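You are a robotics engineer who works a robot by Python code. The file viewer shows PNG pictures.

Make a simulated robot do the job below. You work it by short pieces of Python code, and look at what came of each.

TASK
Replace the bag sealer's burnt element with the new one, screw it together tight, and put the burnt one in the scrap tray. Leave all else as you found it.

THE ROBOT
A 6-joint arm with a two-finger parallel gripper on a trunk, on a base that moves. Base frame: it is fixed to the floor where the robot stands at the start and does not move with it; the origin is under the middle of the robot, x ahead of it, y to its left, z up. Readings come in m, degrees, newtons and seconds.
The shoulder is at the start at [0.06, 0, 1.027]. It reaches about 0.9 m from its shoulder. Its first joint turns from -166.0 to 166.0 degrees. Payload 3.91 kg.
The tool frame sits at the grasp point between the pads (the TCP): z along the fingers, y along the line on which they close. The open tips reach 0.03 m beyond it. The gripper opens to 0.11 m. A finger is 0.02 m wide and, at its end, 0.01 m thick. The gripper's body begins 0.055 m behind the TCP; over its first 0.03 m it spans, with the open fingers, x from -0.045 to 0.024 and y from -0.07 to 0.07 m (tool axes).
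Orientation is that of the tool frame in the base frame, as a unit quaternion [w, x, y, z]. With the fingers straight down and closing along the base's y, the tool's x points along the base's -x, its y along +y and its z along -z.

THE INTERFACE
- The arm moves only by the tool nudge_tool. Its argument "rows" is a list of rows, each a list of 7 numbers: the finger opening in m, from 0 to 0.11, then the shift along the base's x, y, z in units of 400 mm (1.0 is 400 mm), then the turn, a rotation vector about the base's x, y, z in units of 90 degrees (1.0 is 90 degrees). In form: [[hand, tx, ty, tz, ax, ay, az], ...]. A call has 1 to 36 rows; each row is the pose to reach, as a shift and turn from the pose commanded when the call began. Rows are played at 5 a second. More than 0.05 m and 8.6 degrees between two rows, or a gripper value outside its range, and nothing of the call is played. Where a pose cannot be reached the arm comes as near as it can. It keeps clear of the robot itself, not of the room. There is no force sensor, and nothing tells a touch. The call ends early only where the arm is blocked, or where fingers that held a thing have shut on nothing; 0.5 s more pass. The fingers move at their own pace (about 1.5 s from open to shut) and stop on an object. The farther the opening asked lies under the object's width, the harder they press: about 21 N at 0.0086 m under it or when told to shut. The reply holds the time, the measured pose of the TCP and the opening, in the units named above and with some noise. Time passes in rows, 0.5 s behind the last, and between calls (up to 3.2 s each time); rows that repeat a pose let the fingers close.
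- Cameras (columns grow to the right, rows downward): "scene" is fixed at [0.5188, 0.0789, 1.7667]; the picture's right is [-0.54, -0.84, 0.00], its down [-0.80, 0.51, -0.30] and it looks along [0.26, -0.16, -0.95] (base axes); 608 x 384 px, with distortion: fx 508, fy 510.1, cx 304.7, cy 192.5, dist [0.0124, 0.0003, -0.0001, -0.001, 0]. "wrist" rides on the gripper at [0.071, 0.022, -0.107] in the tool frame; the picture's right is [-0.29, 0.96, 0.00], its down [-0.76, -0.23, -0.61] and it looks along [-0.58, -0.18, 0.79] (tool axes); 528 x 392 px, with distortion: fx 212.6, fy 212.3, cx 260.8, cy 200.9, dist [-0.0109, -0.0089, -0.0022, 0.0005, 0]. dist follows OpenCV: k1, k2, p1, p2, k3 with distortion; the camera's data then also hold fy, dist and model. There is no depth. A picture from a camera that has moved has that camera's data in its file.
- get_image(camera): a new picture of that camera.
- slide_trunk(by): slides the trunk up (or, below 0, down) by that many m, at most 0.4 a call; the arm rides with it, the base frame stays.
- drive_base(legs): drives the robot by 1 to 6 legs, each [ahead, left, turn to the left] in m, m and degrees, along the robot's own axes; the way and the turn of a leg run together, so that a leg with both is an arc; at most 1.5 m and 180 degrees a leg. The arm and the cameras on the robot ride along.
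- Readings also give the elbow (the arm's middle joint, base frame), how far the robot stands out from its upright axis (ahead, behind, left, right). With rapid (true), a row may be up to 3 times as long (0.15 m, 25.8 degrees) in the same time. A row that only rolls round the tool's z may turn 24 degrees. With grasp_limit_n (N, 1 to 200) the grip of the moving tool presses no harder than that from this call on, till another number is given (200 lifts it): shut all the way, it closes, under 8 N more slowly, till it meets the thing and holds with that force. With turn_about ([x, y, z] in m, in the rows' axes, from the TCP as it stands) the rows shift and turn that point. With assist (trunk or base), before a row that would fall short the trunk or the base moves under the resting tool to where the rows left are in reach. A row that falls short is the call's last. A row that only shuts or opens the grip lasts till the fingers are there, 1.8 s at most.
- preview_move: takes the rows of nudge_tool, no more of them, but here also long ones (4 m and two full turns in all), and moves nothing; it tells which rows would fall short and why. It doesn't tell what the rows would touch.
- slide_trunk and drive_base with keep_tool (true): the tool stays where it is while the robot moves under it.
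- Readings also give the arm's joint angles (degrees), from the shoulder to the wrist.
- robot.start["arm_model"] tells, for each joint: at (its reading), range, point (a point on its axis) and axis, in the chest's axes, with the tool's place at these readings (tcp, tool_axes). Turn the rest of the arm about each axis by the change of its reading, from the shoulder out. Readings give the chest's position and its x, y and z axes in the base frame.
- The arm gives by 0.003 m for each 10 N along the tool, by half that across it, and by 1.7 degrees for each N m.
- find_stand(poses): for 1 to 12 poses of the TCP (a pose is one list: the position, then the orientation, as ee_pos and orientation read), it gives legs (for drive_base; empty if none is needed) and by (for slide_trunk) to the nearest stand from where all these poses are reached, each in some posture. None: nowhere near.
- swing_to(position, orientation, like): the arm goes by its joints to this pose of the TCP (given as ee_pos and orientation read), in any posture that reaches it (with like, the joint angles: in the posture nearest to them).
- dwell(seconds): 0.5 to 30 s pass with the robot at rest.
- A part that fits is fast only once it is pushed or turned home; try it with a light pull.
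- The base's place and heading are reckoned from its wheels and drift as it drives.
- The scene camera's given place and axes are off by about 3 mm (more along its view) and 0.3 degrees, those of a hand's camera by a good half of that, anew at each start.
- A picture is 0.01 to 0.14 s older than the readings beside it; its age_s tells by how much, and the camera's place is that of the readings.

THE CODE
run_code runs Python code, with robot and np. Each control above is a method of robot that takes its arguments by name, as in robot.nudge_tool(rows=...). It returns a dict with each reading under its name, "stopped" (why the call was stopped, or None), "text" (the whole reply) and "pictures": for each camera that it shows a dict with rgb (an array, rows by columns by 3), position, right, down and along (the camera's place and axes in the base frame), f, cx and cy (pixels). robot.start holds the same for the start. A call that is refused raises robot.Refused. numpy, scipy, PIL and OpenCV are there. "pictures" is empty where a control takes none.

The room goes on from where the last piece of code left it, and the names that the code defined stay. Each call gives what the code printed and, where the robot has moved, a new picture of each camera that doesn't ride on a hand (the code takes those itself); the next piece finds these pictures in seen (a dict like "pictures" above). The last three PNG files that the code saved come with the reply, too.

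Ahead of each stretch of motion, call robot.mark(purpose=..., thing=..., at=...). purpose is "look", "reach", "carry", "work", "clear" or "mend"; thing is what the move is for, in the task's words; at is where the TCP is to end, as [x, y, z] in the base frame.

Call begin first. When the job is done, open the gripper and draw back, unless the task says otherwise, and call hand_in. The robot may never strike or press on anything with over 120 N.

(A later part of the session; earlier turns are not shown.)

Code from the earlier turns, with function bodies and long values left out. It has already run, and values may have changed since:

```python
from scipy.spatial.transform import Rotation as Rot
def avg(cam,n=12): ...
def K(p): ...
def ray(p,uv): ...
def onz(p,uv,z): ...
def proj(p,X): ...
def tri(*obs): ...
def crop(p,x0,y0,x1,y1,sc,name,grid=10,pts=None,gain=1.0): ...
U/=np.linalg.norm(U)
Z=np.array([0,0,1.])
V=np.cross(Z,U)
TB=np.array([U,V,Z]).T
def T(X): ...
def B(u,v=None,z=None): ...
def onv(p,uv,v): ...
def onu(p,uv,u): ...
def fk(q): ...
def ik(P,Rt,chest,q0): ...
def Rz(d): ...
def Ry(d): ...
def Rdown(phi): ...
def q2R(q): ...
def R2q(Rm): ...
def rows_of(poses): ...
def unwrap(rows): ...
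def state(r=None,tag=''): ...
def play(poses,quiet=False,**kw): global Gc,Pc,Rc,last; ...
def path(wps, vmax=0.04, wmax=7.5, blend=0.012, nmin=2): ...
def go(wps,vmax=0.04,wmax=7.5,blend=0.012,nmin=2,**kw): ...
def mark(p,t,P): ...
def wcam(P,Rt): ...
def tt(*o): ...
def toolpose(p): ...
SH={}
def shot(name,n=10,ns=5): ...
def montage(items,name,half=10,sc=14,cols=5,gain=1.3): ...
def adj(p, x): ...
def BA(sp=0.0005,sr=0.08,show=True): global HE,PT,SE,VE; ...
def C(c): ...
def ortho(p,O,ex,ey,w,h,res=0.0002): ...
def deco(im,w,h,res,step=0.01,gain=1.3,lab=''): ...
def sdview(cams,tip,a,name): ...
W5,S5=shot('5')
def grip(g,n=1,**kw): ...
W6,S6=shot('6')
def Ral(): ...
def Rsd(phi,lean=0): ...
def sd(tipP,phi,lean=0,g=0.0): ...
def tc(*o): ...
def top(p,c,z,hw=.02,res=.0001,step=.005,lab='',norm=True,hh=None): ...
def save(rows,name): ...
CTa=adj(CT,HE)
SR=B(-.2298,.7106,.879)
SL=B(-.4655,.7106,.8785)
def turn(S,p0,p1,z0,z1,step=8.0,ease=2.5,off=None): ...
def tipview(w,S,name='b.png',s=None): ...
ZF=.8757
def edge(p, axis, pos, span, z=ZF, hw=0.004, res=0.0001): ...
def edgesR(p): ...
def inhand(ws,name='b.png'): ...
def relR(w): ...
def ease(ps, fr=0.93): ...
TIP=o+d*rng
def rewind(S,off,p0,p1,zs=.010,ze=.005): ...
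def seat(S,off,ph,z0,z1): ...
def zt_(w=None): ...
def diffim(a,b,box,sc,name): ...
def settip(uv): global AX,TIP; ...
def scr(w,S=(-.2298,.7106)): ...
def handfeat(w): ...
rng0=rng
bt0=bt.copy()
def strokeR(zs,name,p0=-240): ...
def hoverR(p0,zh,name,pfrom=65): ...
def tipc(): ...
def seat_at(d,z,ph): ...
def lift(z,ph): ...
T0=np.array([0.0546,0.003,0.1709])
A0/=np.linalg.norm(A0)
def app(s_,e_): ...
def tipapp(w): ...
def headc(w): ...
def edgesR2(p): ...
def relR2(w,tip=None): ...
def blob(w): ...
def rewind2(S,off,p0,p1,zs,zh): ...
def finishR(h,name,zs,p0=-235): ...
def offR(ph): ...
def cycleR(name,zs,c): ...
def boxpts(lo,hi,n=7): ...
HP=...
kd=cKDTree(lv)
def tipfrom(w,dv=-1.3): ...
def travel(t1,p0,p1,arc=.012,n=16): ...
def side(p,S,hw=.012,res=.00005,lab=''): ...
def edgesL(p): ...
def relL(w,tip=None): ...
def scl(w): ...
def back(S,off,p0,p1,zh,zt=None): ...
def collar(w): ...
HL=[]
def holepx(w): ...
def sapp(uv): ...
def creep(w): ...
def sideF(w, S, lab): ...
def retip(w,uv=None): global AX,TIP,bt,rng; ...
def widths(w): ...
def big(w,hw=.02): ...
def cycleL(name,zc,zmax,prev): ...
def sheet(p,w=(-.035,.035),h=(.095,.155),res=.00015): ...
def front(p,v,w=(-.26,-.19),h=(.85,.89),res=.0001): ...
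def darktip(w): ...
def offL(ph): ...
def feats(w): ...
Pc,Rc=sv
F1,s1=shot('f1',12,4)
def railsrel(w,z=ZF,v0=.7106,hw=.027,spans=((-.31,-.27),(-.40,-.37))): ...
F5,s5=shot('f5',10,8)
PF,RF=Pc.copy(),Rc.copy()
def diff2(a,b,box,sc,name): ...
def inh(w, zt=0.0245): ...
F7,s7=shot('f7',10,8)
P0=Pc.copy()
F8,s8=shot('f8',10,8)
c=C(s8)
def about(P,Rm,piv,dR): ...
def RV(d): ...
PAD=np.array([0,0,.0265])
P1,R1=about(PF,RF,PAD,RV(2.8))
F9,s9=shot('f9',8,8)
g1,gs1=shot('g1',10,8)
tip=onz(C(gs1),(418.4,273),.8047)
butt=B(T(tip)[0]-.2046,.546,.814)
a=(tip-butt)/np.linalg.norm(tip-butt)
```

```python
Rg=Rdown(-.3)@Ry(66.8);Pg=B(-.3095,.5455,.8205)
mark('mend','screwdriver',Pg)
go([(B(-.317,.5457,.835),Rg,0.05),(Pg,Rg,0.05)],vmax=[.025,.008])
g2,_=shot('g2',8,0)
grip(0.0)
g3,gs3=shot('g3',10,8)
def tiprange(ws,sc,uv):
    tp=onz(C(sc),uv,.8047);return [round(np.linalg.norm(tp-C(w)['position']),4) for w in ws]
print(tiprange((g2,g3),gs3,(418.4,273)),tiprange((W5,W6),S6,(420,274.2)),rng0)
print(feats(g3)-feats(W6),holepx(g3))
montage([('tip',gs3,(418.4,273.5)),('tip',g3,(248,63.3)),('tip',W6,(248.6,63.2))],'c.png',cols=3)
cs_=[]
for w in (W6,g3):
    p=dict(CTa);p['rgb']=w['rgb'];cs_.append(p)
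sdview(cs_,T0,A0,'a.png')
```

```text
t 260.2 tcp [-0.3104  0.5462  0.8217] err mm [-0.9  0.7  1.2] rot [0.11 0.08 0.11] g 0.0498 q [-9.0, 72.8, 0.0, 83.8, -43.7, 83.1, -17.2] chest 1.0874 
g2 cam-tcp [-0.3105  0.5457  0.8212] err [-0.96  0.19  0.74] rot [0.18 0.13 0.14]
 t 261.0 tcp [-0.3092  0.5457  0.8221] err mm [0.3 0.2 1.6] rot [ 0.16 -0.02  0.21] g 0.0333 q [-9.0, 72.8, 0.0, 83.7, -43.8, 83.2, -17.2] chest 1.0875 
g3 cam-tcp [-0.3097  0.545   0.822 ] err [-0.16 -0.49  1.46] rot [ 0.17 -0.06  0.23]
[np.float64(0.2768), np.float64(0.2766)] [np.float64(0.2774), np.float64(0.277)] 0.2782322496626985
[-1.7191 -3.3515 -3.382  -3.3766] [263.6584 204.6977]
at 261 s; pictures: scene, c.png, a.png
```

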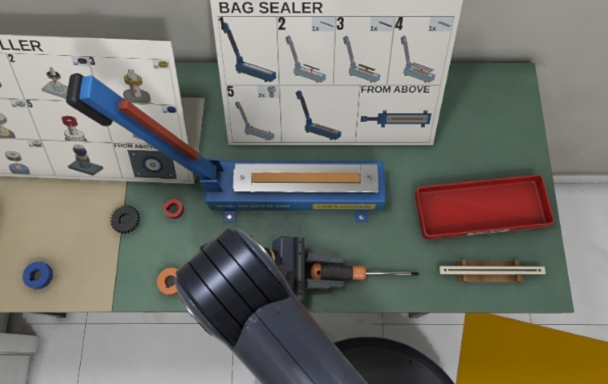

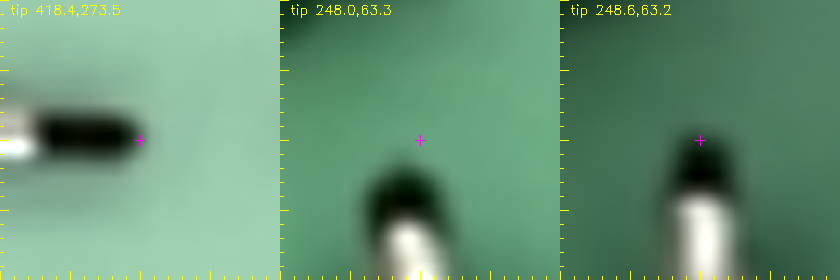

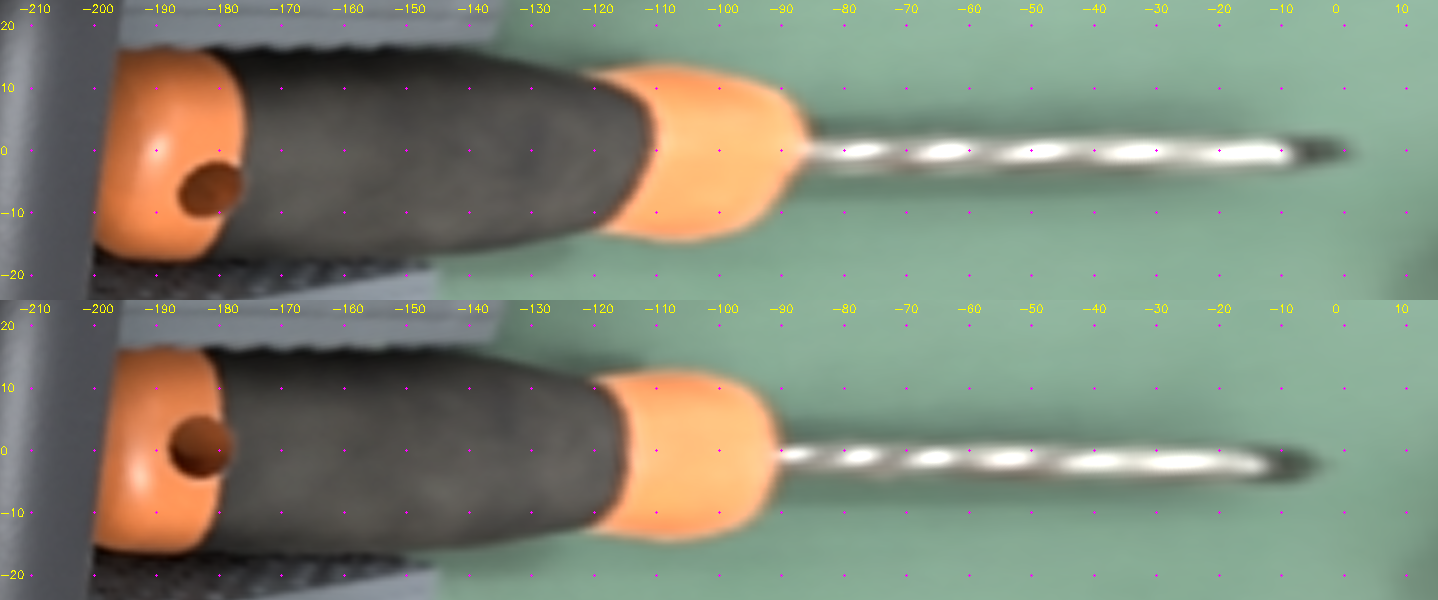

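```python
rngA,btA=rng0,bt0.copy()
rng0=rngA-.001;bt0=btA+np.array([-.001,.0008,-.0008]);H0=sapp(holepx(g3))
retip(g3,(246.8,65.1))
ps=path([(Pg+Z*.03,Rg,0.0),sd(B(-.18,.57,.885),-8,45),sd(B(-.30,.64,.925),-35,12),sd(B(-.43,.70,.915),-85),sd(SL+offL(-105)+Z*.018,-105)],vmax=[.03,.04,.045,.045,.025],wmax=11)
ps+=[sd(SL+offL(-105)+Z*z,-105) for z in(.013,.0105,.010)]
print(min(kd.query((P+HP@Rm.T)@TB)[0].min() for P,Rm,g in ps),[T(P+Rm@TIP).round(3).tolist() for P,Rm,g in ps[::3]])
mark('mend','left screw',ps[-1][0])
play(ps,rapid=True)
m0,_=shot('m0',12,0);print(zt_(m0));relL(m0);print(creep(m0))
tipview(m0,SL,'b.png');save([[scl(w) for w in (SH['l10h']['w'],SH['l11h']['w'],m0)]],'a.png');inhand([g3,m0],'c.png')
```

```text
creep 0.0 TIP [0.0536 0.0006 0.1696]
0.020166381507541842 [[-0.132, 0.544, 0.815], [-0.144, 0.555, 0.853], [-0.197, 0.577, 0.888], [-0.288, 0.631, 0.918], [-0.372, 0.669, 0.919], [-0.444, 0.704, 0.908], [-0.467, 0.711, 0.892]]
 t 265.3 tcp [-0.4687  0.7022  1.068 ] err mm [ 1.2 -0.5  1.8] rot [ 0.06 -0.07  0.38] g 0.033 q [-1.8, 37.7, 0.0, 70.2, -18.3, 59.9, 56.7] chest 1.0874 
m0 cam-tcp [-0.4684  0.7023  1.0684] err [ 1.4  -0.44  2.26] rot [ 0.09 -0.16  0.2 ]
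[11.3 11.8 13.2]
  edges [-0.4796 -0.4792  0.6849  0.7395] tip-screw [-1.6 -1.1 12.3]
0.00013399768225799794
tip-screw mm [ 0.57  0.64 12.29]
at 265 s; pictures: scene, b.png, a.png, c.png
```

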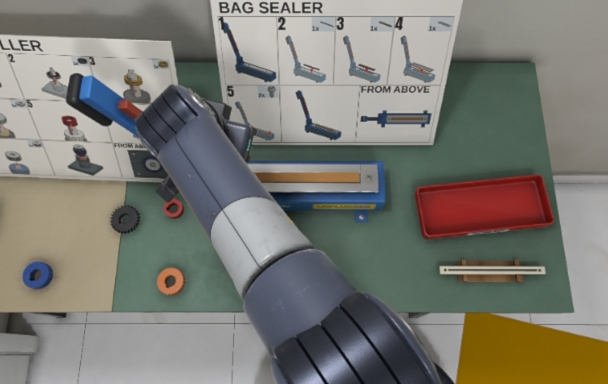

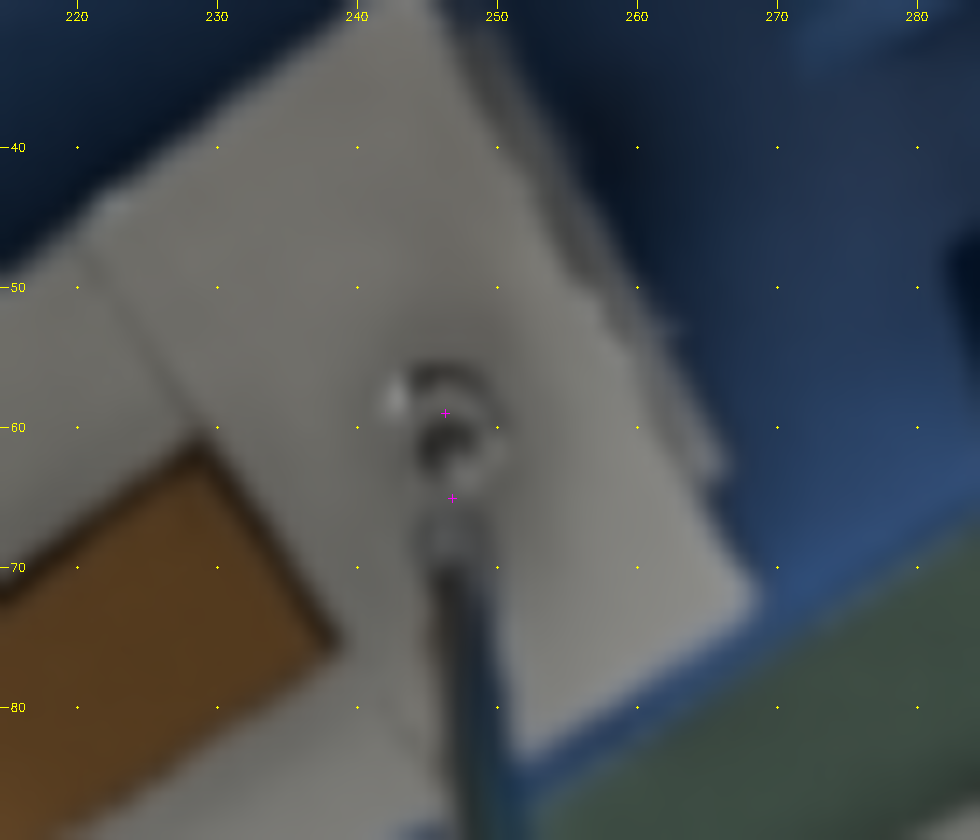

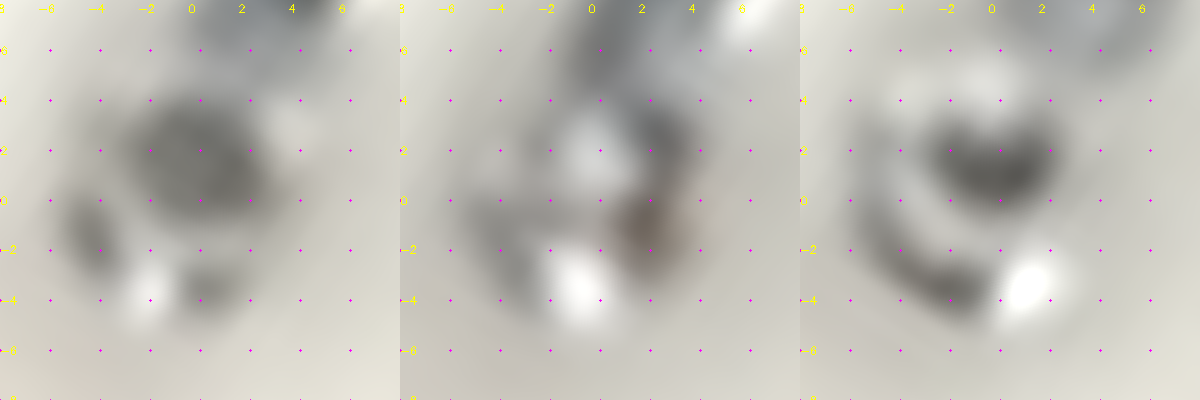

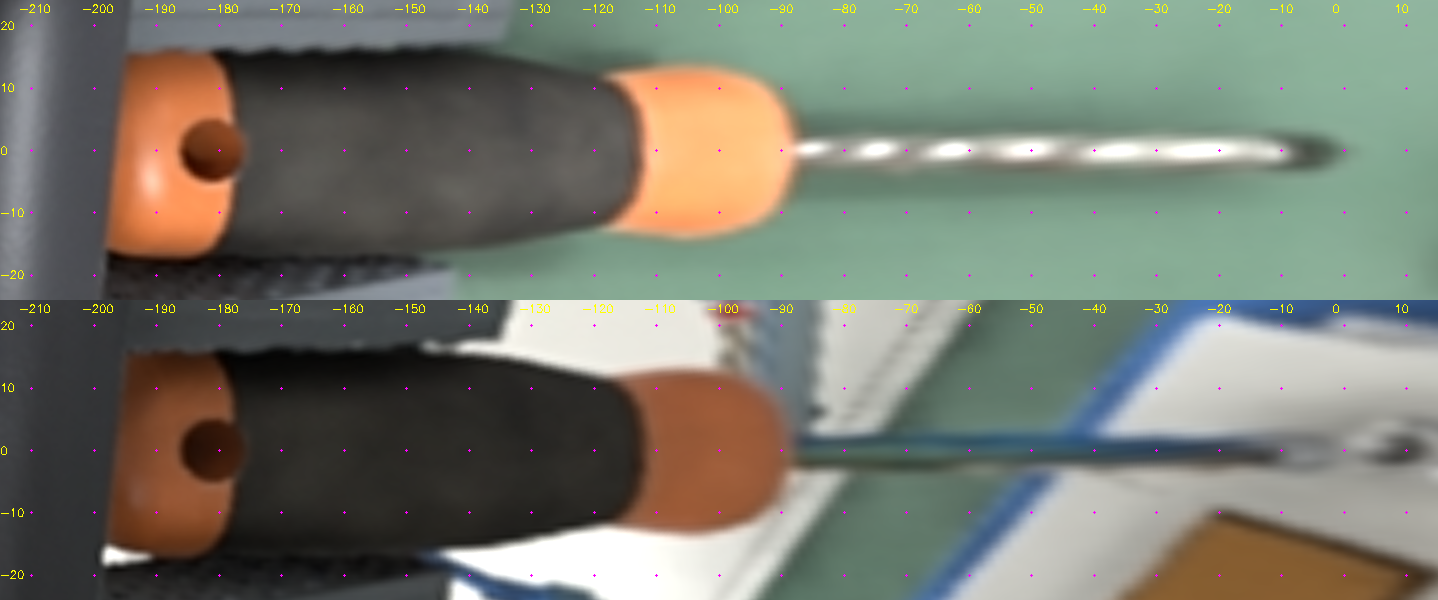

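```python
TGL=np.array([-.0015,.0001])
def darktip(w):
    u0,v0=proj(CTa,TIP)[0];y0=int(round(v0-1.0));x0=int(round(u0-3));g=w['rgb'][y0:y0+7,x0:x0+7].mean(2);wt=np.clip(g.min()+15-g,0,None);ys,xs=np.mgrid[y0:y0+7,x0:x0+7]
    return np.array([(wt*xs).sum(),(wt*ys).sum()])/wt.sum()
def restL(h,name,zc,zmax):
    e=relL(h);d=TGL-e[:2];assert np.linalg.norm(d)<.0035
    seat_at(B(d[0],d[1],0),zc,-105)
    a,_=shot(name+'a',6,0);z=zt_(a);print('  seated z',z);relL(a)
    assert z.mean()<zmax*1000,'not seated'
    play(ease(turn(SL,-105,100,zc+.0005,zc+.0009,step=9.4,off=offL),.8),rapid=True,quiet=True)
    b,_=shot(name+'b',8,0);z2=zt_(b);print('  end z',z2)
    lift(.016,100);c,_=shot(name+'c',12,0);relL(c);HL.append((h,a,b,c));return c
def cycleL(name,zc,zmax,prev,uv=None):
    retip(prev,darktip(prev)+[-.3,-2.3] if uv is None else uv);z0=(tipc()-SL)[2]
    play(rewind2(SL,offL,100,-105,z0,.010),rapid=True,quiet=True)
    h,_=shot(name+'h',10,0);return restL(h,name,zc,zmax)
mc1=restL(m0,'m1',-.003,.0042)
save([[scl(w) for w in HL[-1]]],'a.png');crop(mc1,222,45,268,80,14,'c.png',grid=5,gain=1.5);print(darktip(mc1))
```

```text
edges [-0.4796 -0.4792  0.6849  0.7395] tip-screw [-1.6 -1.1 12.3]
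m1a cam-tcp [-0.4691  0.7028  1.0615] err [ 0.62 -1.1   7.85] rot [ 0.25 -0.17  0.18]
  seated z [4.1 4.9 4.1]
  edges [-0.4794 -0.4797  0.6843  0.7392] tip-screw [-2.1  0.4  5.4]
Traceback (most recent call last):
  File "code65", line 18, in <module>
    mc1=restL(m0,'m1',-.003,.0042)
  File "code65", line 10, in restL
    assert z.mean()<zmax*1000,'not seated'
           ^^^^^^^^^^^^^^^^^^
AssertionError: not seated
at 266 s; pictures: scene
```

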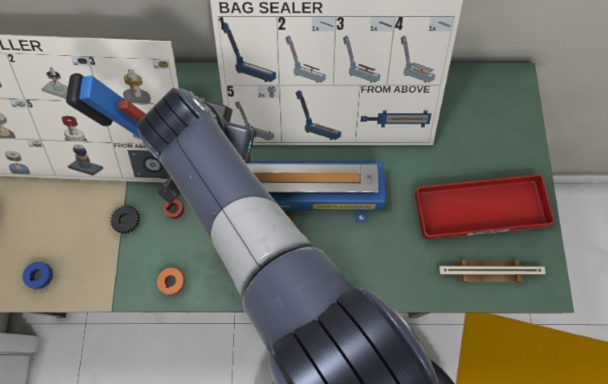

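```python
a=SH['m1a']['w'];tipview(a,SL,'b.png');save([[scl(w) for w in (SH['l9a']['w'],SH['l10a']['w'],SH['l11a']['w'],a)]],'a.png')
```

```text
tip-screw mm [-0.04  1.66  5.4 ]
at 266 s; pictures: b.png, a.png
```

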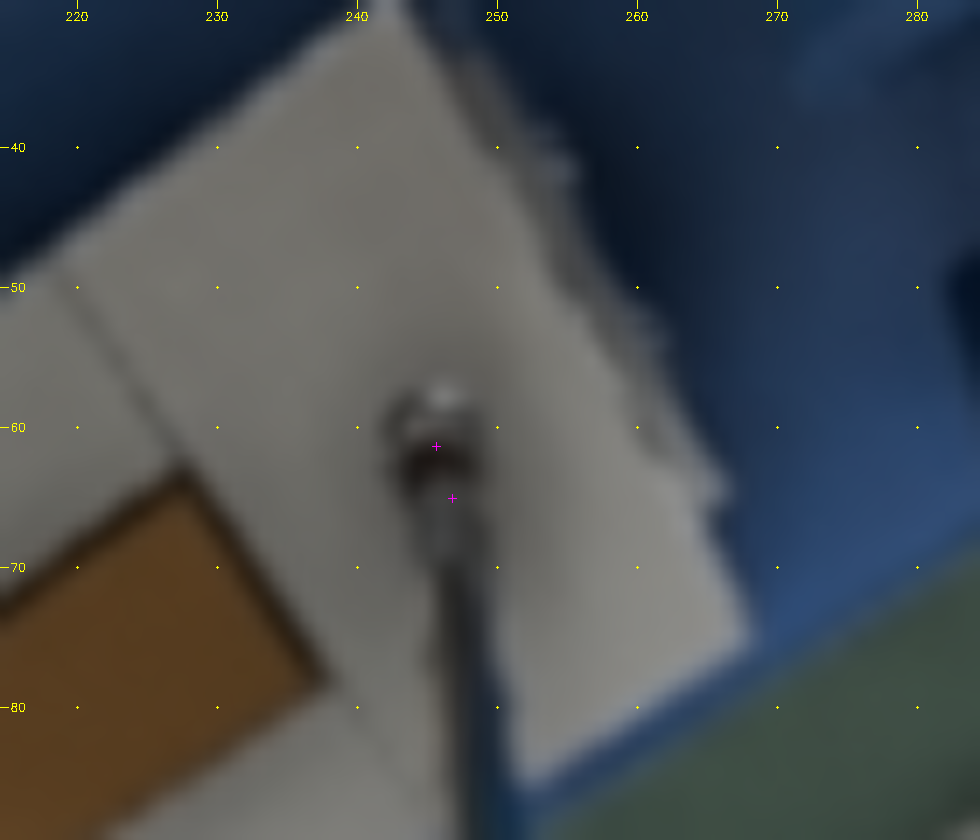

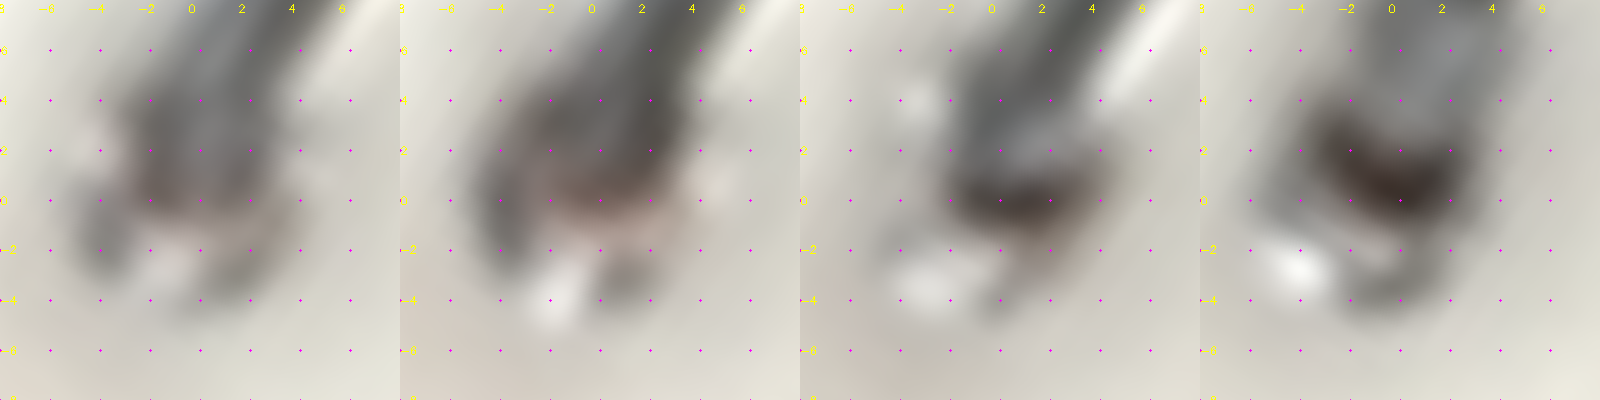

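```python
t0=tipc();d=B(.0005,-.001,0)
def at(t,z): t=t.copy();t[2]=.879+z;return t
play([sd(at(t0,.002),-105),sd(at(t0+d*.5,.0055),-105),sd(at(t0+d,.005),-105),sd(at(t0+d,.0025),-104),sd(at(t0+d,.0),-100)]+[sd(at(t0+d,-.001),p) for p in(-93,-85,-77,-69,-62,-57,-55)])
a,_=shot('m1a2',8,0);print(zt_(a));tipview(a,SL,'b.png')
```

```text
t 269.1 tcp [-0.4619  0.7044  1.0565] err mm [-0.4  0.7  0.8] rot [-0.08  0.32 -0.01] g 0.033 q [5.8, 34.8, 0.0, 77.1, 3.8, 47.6, -10.0] chest 1.0868 
m1a2 cam-tcp [-0.4615  0.7038  1.0566] err [-0.04  0.19  0.98] rot [-0.06  0.43 -0.1 ]
[-0.1  0.   1.2]
tip-screw mm [-2.    0.97  0.51]
at 269 s; pictures: scene, b.png
```

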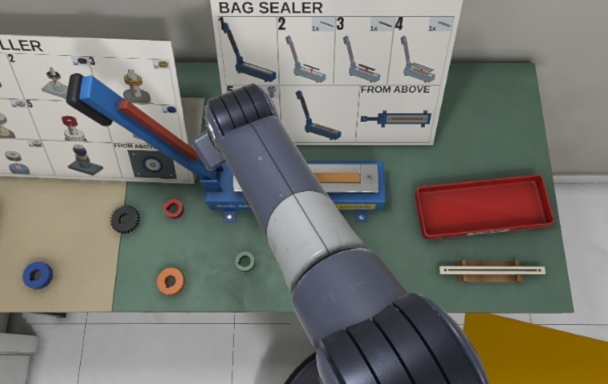

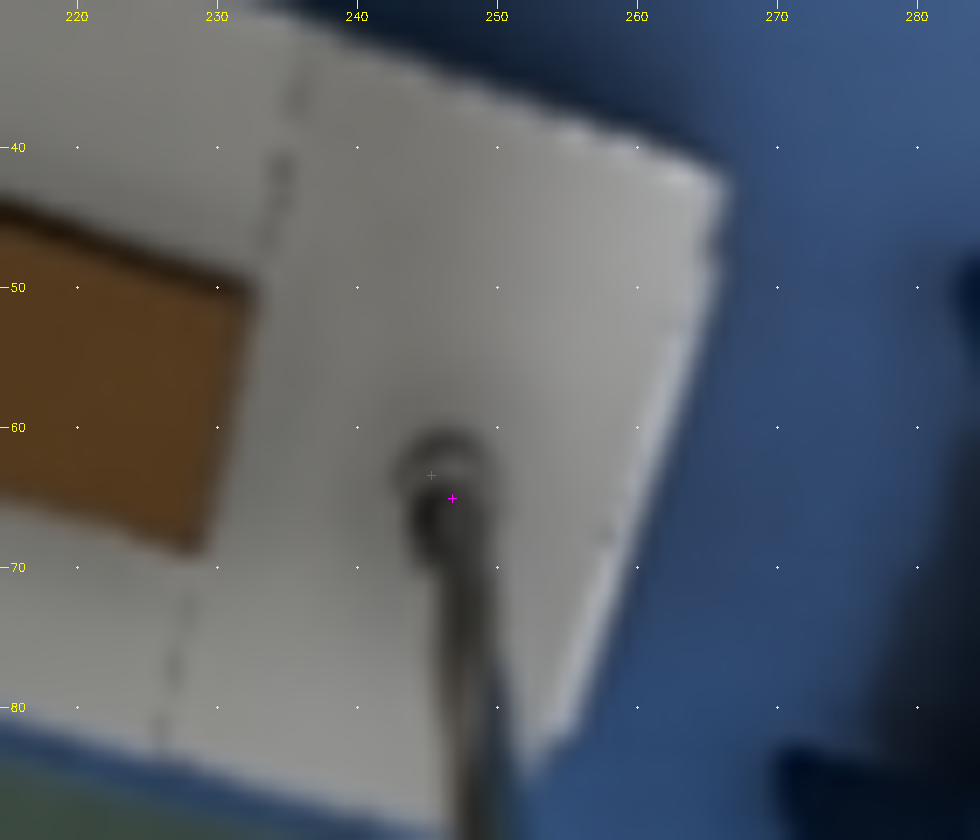

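```python
mark('work','left screw',sd(SL,100)[0])
ps=turn(SL,-55,100,-.003,-.0027,step=9.4,off=offL)
play(ease(ps,.8),rapid=True,quiet=True)
b,_=shot('m1b',8,0);print('  end z',zt_(b));relL(b)
lift(.016,100);mc1,_=shot('m1c',12,0);relL(mc1);print(darktip(mc1))
TGL=np.array([-.0012,-.0005])
mc2=cycleL('m2',-.0022,.0036,mc1)
mc3=cycleL('m3',-.002,.004,mc2)
save([[scl(w) for w in (m0,SH['m1a']['w'],b,mc1)]]+[[scl(w) for w in h] for h in HL[-2:]],'a.png');crop(mc3,222,45,268,80,14,'c.png',grid=5,gain=1.5)
```

```text
m1b cam-tcp [-0.4683  0.718   1.0581] err [-0.93 -0.41  4.63] rot [-0.02  0.14 -0.19]
  end z [1.8 1.4 1.9]
  edges [-0.4832 -0.4827  0.6815  0.7366] tip-screw [-1.  -0.3  1.9]
m1c cam-tcp [-0.4677  0.7195  1.075 ] err [-0.34  1.07  2.33] rot [-0.03  0.03 -0.01]
  edges [-0.4827 -0.4823  0.6827  0.7377] tip-screw [-0.5 -0.  18.8]
[246.58    68.0935]
  creep 0.4 TIP [ 0.0532 -0.0001  0.1698]
m2h cam-tcp [-0.4697  0.7036  1.0668] err [0.18 0.73 0.64] rot [-0.14 -0.19 -0.12]
  edges [-0.4801 -0.4801  0.6859  0.7404] tip-screw [-2.  -1.6 10.6]
m2a cam-tcp [-0.4698  0.7028  1.0588] err [-0.82 -1.1   4.33] rot [ 0.07 -0.23  0.03]
  seated z [2.1 2.1 2.9]
  edges [-0.481  -0.4806  0.6844  0.7389] tip-screw [-1.4 -0.1  2.6]
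m2b cam-tcp [-0.4669  0.7189  1.0585] err [0.43 0.51 3.63] rot [-0.06  0.26  0.  ]
  end z [0.7 1.8 2.6]
m2c cam-tcp [-0.4691  0.7199  1.0737] err [-1.72  1.54  1.05] rot [ 0.2   0.2  -0.08]
  edges [-0.483  -0.4828  0.6841  0.7389] tip-screw [-2.  -0.1 17.5]
  creep 1.2 TIP [ 0.0534 -0.0005  0.1703]
m3h cam-tcp [-0.4689  0.7025  1.0676] err [ 0.88 -0.57  0.87] rot [-0.03 -0.15  0.19]
  edges [-0.4798 -0.4797  0.6839  0.7383] tip-screw [-1.8 -0.4 10.9]
m3a cam-tcp [-0.4685  0.7025  1.0598] err [ 0.63 -0.57  4.58] rot [ 0.18 -0.11 -0.19]
  seated z [2.1 2.6 3.4]
  edges [-0.4798 -0.4795  0.6842  0.7388] tip-screw [-1.7 -0.3  3.1]
m3b cam-tcp [-0.4683  0.7191  1.0568] err [-0.94  1.02  1.23] rot [-0.18 -0.07  0.05]
  end z [ 1.6 -0.3  3. ]
m3c cam-tcp [-0.4681  0.717   1.0753] err [-0.82 -1.08  2.06] rot [0.08 0.01 0.04]
  edges [-0.4819 -0.4816  0.6804  0.7354] tip-screw [-1.7  0.5 18.5]
at 296 s; pictures: scene, a.png, c.png
```

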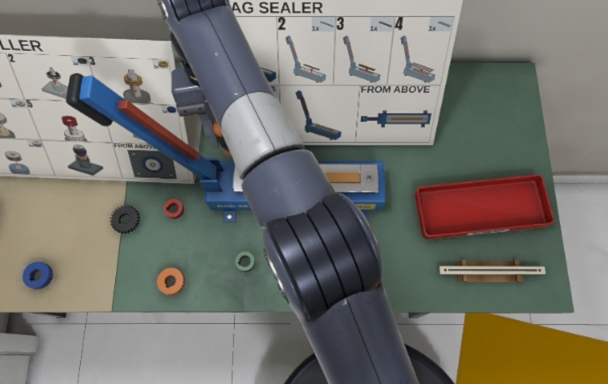

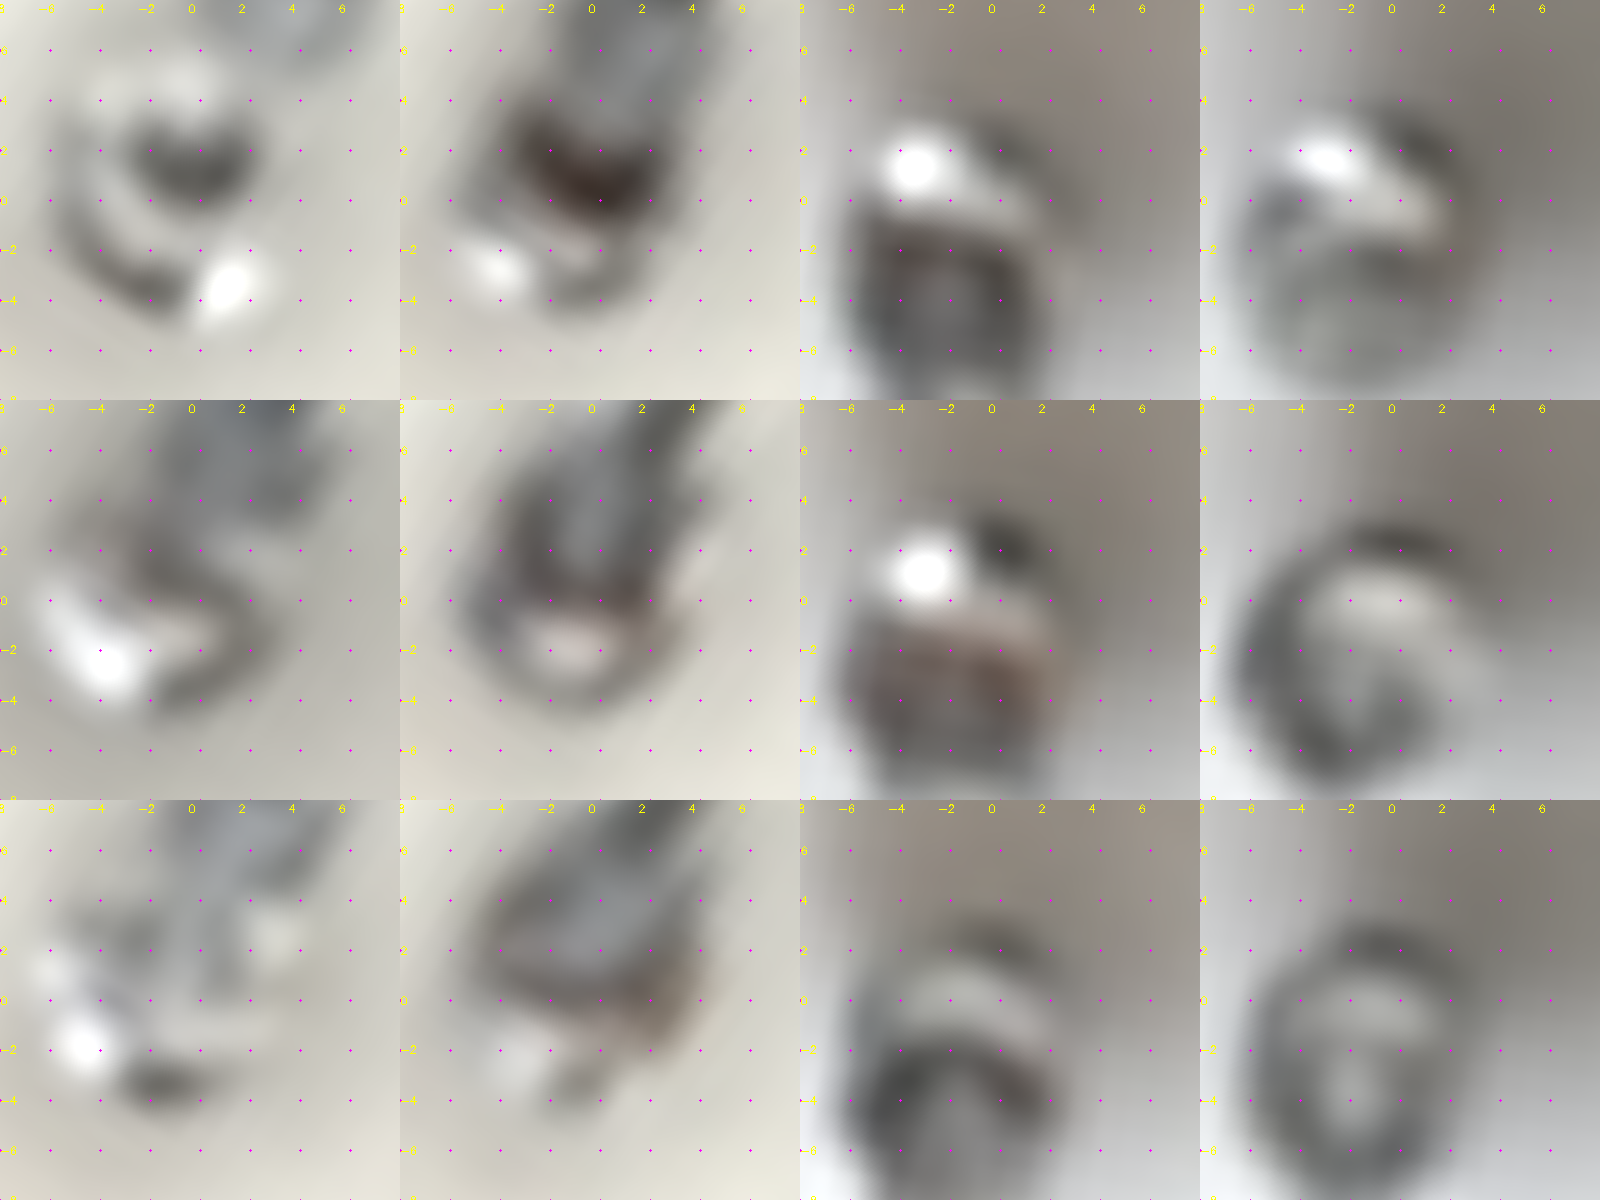

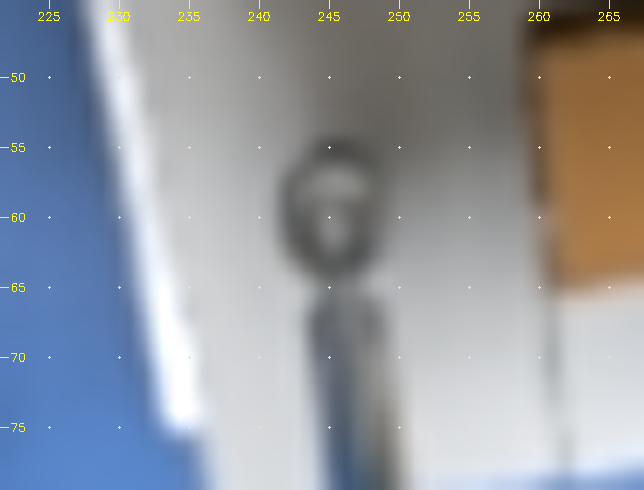

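```python
_offL=offL
def offL(ph): return _offL(ph)+U*np.interp(ph,[40,100],[0,.0028])
mc4=cycleL('m4',-.002,.0042,mc3,uv=proj(CTa,TIP)[0]+[-.3,0])
offL=_offL
relL(HL[-1][2])
save([[scl(w) for w in h] for h in HL[-2:]],'a.png');crop(mc4,222,45,268,80,14,'c.png',grid=5,gain=1.5)
```

```text
creep 1.7 TIP [ 0.0535 -0.0008  0.1705]
m4h cam-tcp [-0.4703  0.7034  1.0674] err [-0.61  0.16  0.42] rot [-0.01  0.05  0.05]
  edges [-0.4811 -0.4807  0.684   0.7383] tip-screw [-2.8  0.3 10.4]
m4a cam-tcp [-0.4673  0.7022  1.0598] err [ 0.81 -0.35  4.31] rot [0.45 0.02 0.06]
  seated z [2.6 2.4 3.6]
  edges [-0.4796 -0.4792  0.684   0.7384] tip-screw [-1.2  0.3  2.9]
m4b cam-tcp [-0.4645  0.7193  1.0599] err [0.01 1.44 3.97] rot [-0.45  0.87  0.02]
  end z [2.2 2.5 2.9]
m4c cam-tcp [-0.4645  0.7188  1.074 ] err [-0.04  0.95  0.53] rot [-0.2  -0.19 -0.15]
  edges [-0.4823 -0.4821  0.6831  0.7379] tip-screw [ 2.9 -1.  17.1]
  edges [-0.4809 -0.4808  0.6829  0.7379] tip-screw [-1.7 -1.2  3. ]
at 307 s; pictures: scene, a.png, c.png
```

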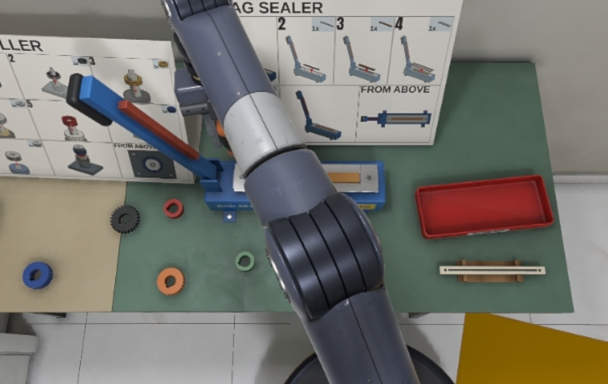

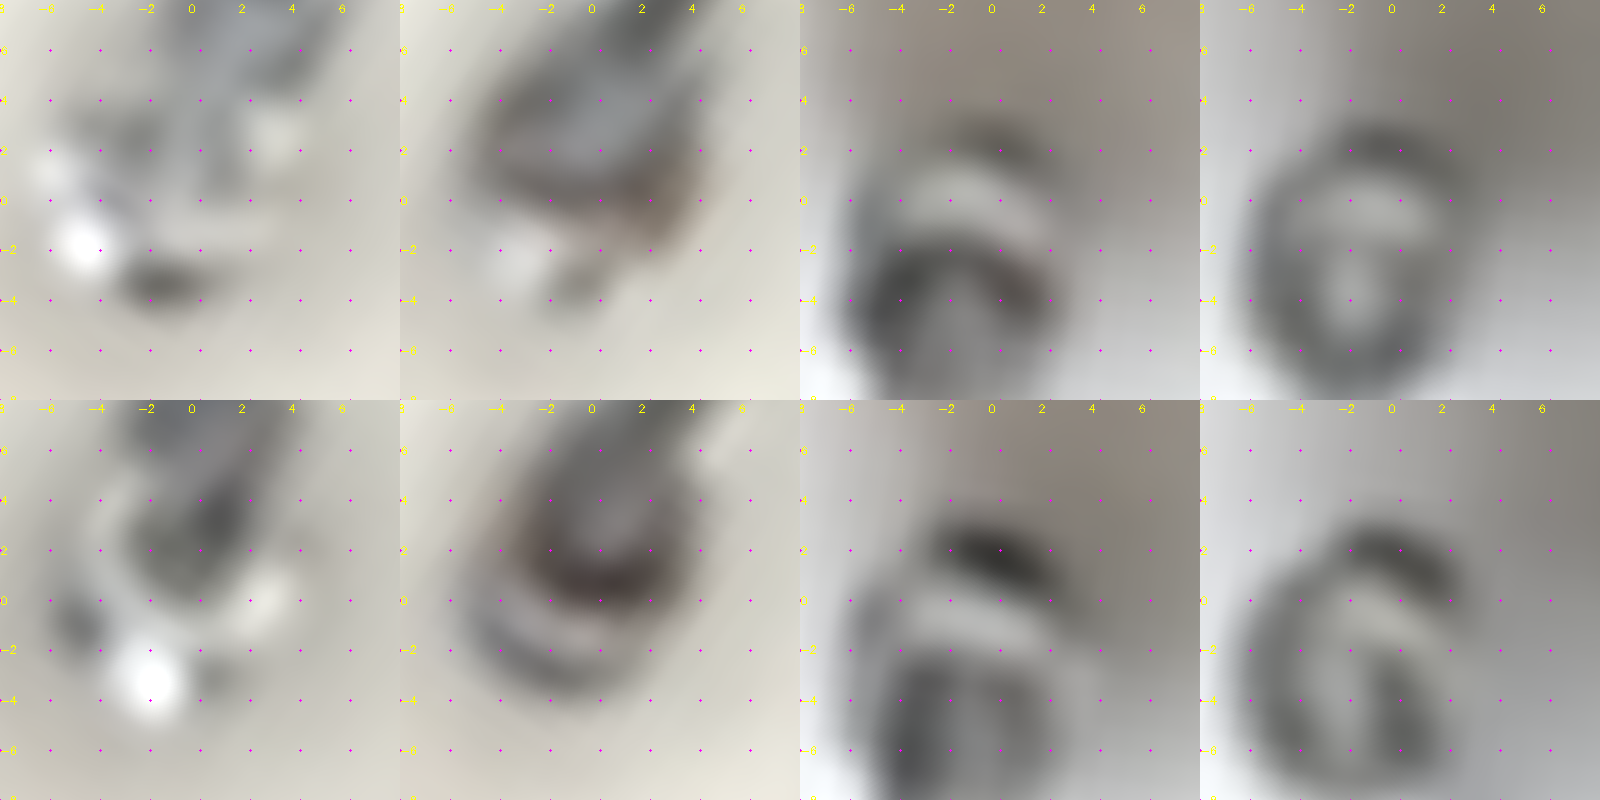

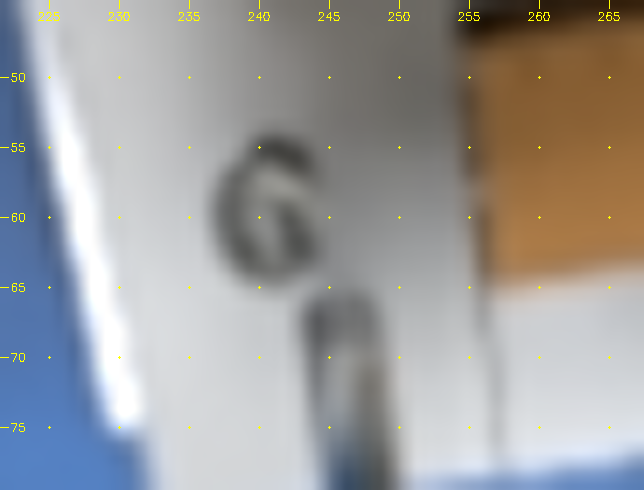

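```python
def offT(ph): return _offL(ph)+U*np.interp(ph,[40,100],[0,.001])
offL=offT
print(darktip(mc4))
mc5=cycleL('m5',-.0015,.0047,mc4,uv=(245.8,65.2))
relL(HL[-1][2])
save([[scl(w) for w in h] for h in HL[-2:]],'a.png');crop(mc5,222,45,268,80,14,'c.png',grid=5,gain=1.5)
```

```text
[244.6501  67.8061]
  creep 2.0 TIP [ 0.0538 -0.0005  0.1708]
m5h cam-tcp [-0.4695  0.7024  1.0704] err [ 0.07 -1.02  3.05] rot [-0.08  0.   -0.09]
  edges [-0.4811 -0.4806  0.6841  0.7386] tip-screw [-2.  -1.3 13. ]
m5a cam-tcp [-0.4684  0.7032  1.06  ] err [ 0.43 -1.04  3.7 ] rot [0.18 0.21 0.08]
  seated z [3.3 2.2 3.4]
  edges [-0.4808 -0.4807  0.6841  0.7386] tip-screw [-1.6  0.3  2.7]
m5b cam-tcp [-0.4673  0.7184  1.0599] err [-0.97  0.66  3.19] rot [-0.27  0.16 -0.23]
  end z [2.7 2.1 2.4]
m5c cam-tcp [-0.4665  0.718   1.075 ] err [-0.13  0.27  1.16] rot [ 0.13  0.02 -0.32]
  edges [-0.4817 -0.4818  0.6826  0.7373] tip-screw [-0.1 -0.1 17.6]
  edges [-0.4818 -0.4821  0.6828  0.7378] tip-screw [-1.2 -1.3  2.6]
at 318 s; pictures: scene, a.png, c.png
```

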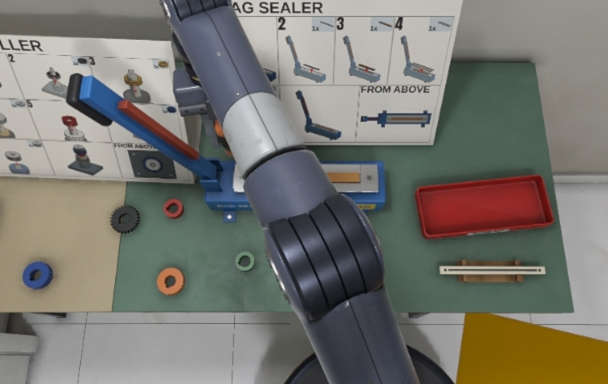

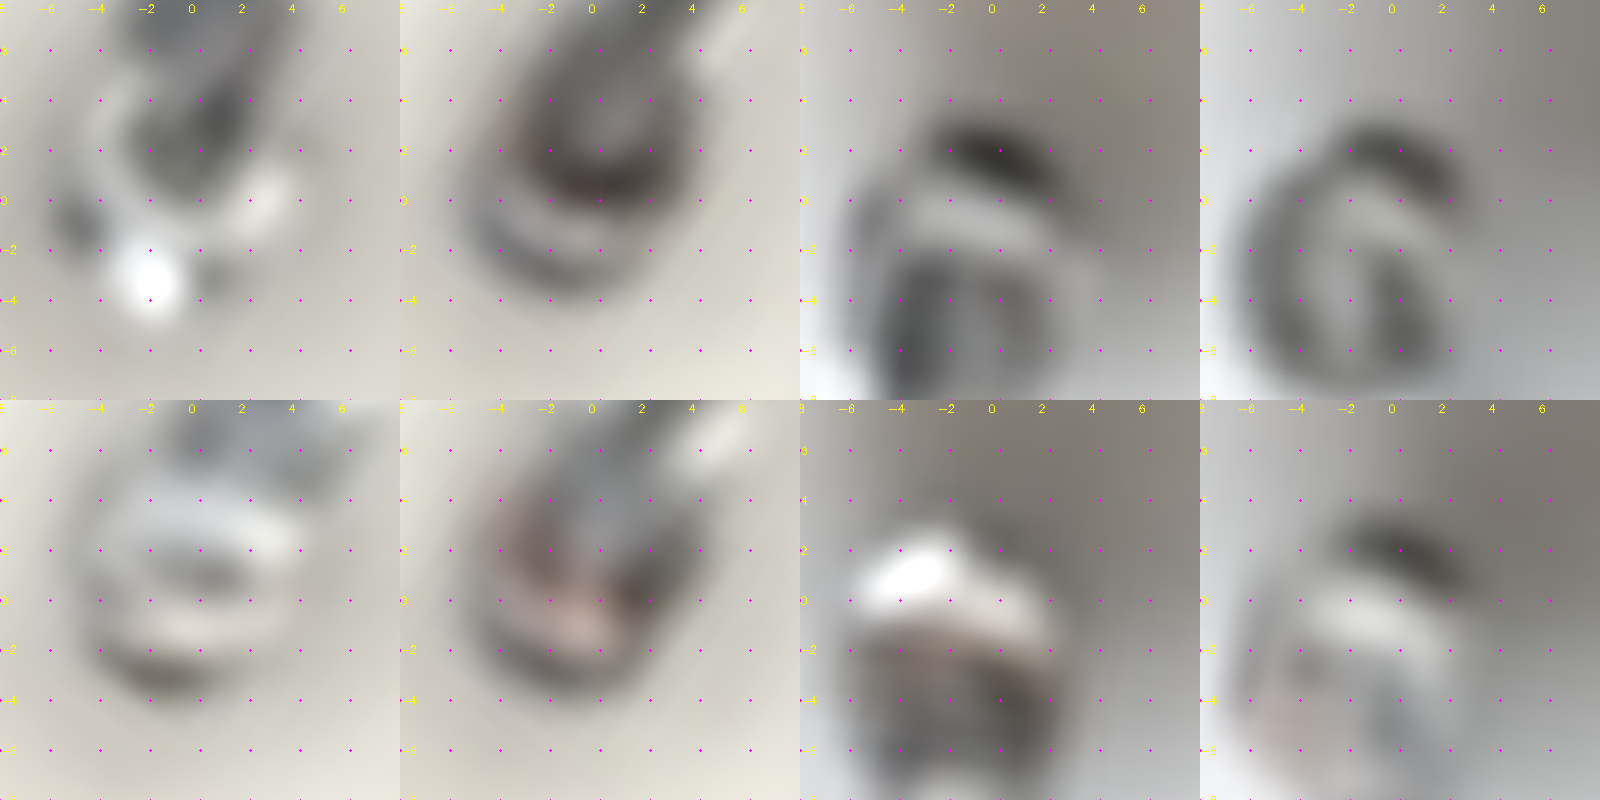

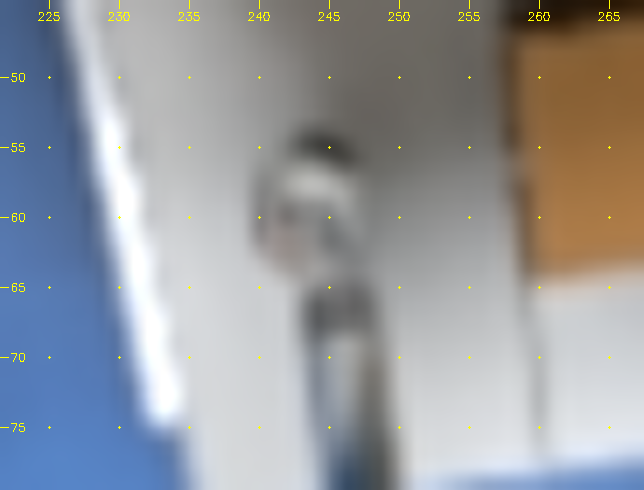

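```python
def scl2(w,lab,h=(-.011,.005)):
    c=C(w);e=edgesL(c);im=ortho(c,B(e[:2].mean()+.4816-.4655,e[2:].mean(),ZF),U,V,(-.008,.006),h,.00007)
    lo,hi=np.percentile(im,1),np.percentile(im,97)
    return deco((im-lo)/(hi-lo)*255,(-.008,.006),h,.00007,.002,1,lab)
ks=['l1','l9','l11','m1','m2','m3','m4','m5']
kh=['l0','l10h','m0','m2h','m3h','m4h','m5h','m5h']
save([[scl2(SH[k+'c']['w'],k) for k in ks],[scl2(SH[k+'b']['w'],k) for k in ks],[scl2(SH[k]['w'],k,(-.007,.009)) for k in kh]],'a.png')
```

```text
at 318 s; pictures: a.png
```

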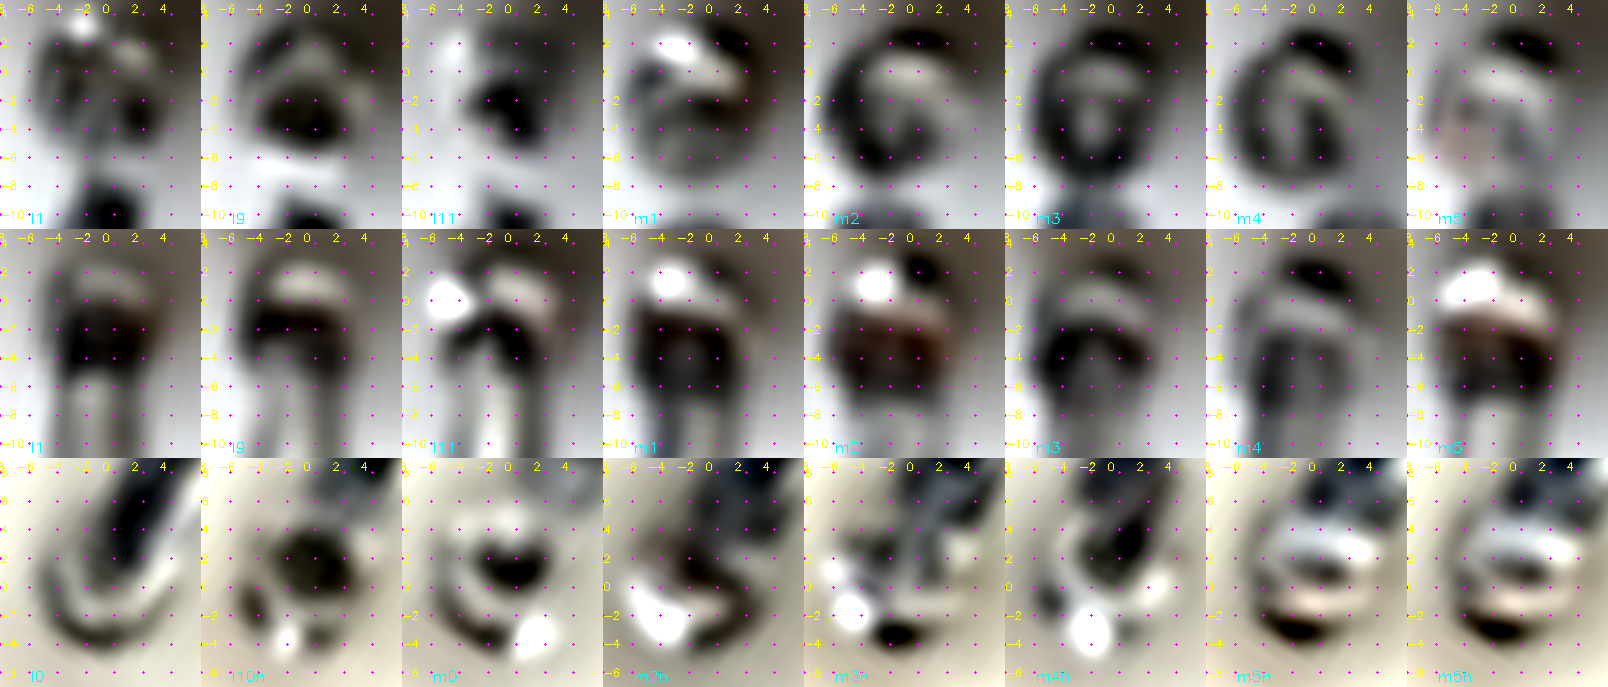

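```python
offL=_offL
mc6=cycleL('m6',-.0012,.005,mc5,uv=(245.3,64.6))
mc7=cycleL('m7',-.001,.0054,mc6)
def strip(ks): save([[scl2(SH[k+'c']['w'],k) for k in ks],[scl2(SH[k+'b']['w'],k) for k in ks],[scl2(SH[k+'h']['w'],k,(-.007,.009)) for k in ks]],'a.png')
strip(['m2','m3','m4','m5','m6','m7']);crop(mc7,222,45,268,80,14,'c.png',grid=5,gain=1.5)
```

```text
creep 2.6 TIP [ 0.0545 -0.0009  0.1711]
m6h cam-tcp [-0.4706  0.7034  1.0689] err [-1.05 -0.26  1.04] rot [-0.21  0.14  0.14]
  edges [-0.4814 -0.4812  0.6841  0.7385] tip-screw [-3.1 -0.9 11. ]
m6a cam-tcp [-0.4683  0.7031  1.0606] err [-0.66 -1.02  3.39] rot [0.06 0.14 0.2 ]
  seated z [2.5 2.2 3. ]
  edges [-0.481  -0.4807  0.6836  0.7381] tip-screw [-1.3  0.   2.7]
m6b cam-tcp [-0.4679  0.7191  1.0598] err [-0.64  1.72  2.21] rot [-0.48  0.15  0.14]
  end z [2.  1.5 2.1]
m6c cam-tcp [-0.4674  0.7184  1.0765] err [-0.13  1.01  2.06] rot [-0.3   0.01  0.12]
  edges [-0.4813 -0.4812  0.6813  0.7363] tip-screw [-1.5  0.5 18.6]
  creep 3.2 TIP [ 0.0541 -0.0004  0.1715]
m7h cam-tcp [-0.4694  0.7014  1.0688] err [-0.03 -2.47  0.64] rot [-0.15 -0.11 -0.12]
  edges [-0.4806 -0.48    0.6817  0.7361] tip-screw [-2.3 -0.6 10.6]
m7a cam-tcp [-0.4676  0.7037  1.0612] err [ 0.69 -0.22  3.5 ] rot [0.34 0.05 0.11]
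  seated z [4.6 2.5 2.9]
  edges [-0.4799 -0.4794  0.6843  0.7388] tip-screw [-1.7  0.7  3. ]
m7b cam-tcp [-0.4683  0.7162  1.0604] err [-0.96 -0.98  2.38] rot [-0.22 -0.18 -0.96]
  end z [1.3 1.8 2.5]
m7c cam-tcp [-0.4689  0.7185  1.0763] err [-1.48  1.28  1.67] rot [-0.21 -0.18  0.01]
  edges [-0.483  -0.4831  0.6823  0.7373] tip-screw [-0.4  0.  18.2]
at 340 s; pictures: scene, a.png, c.png
```

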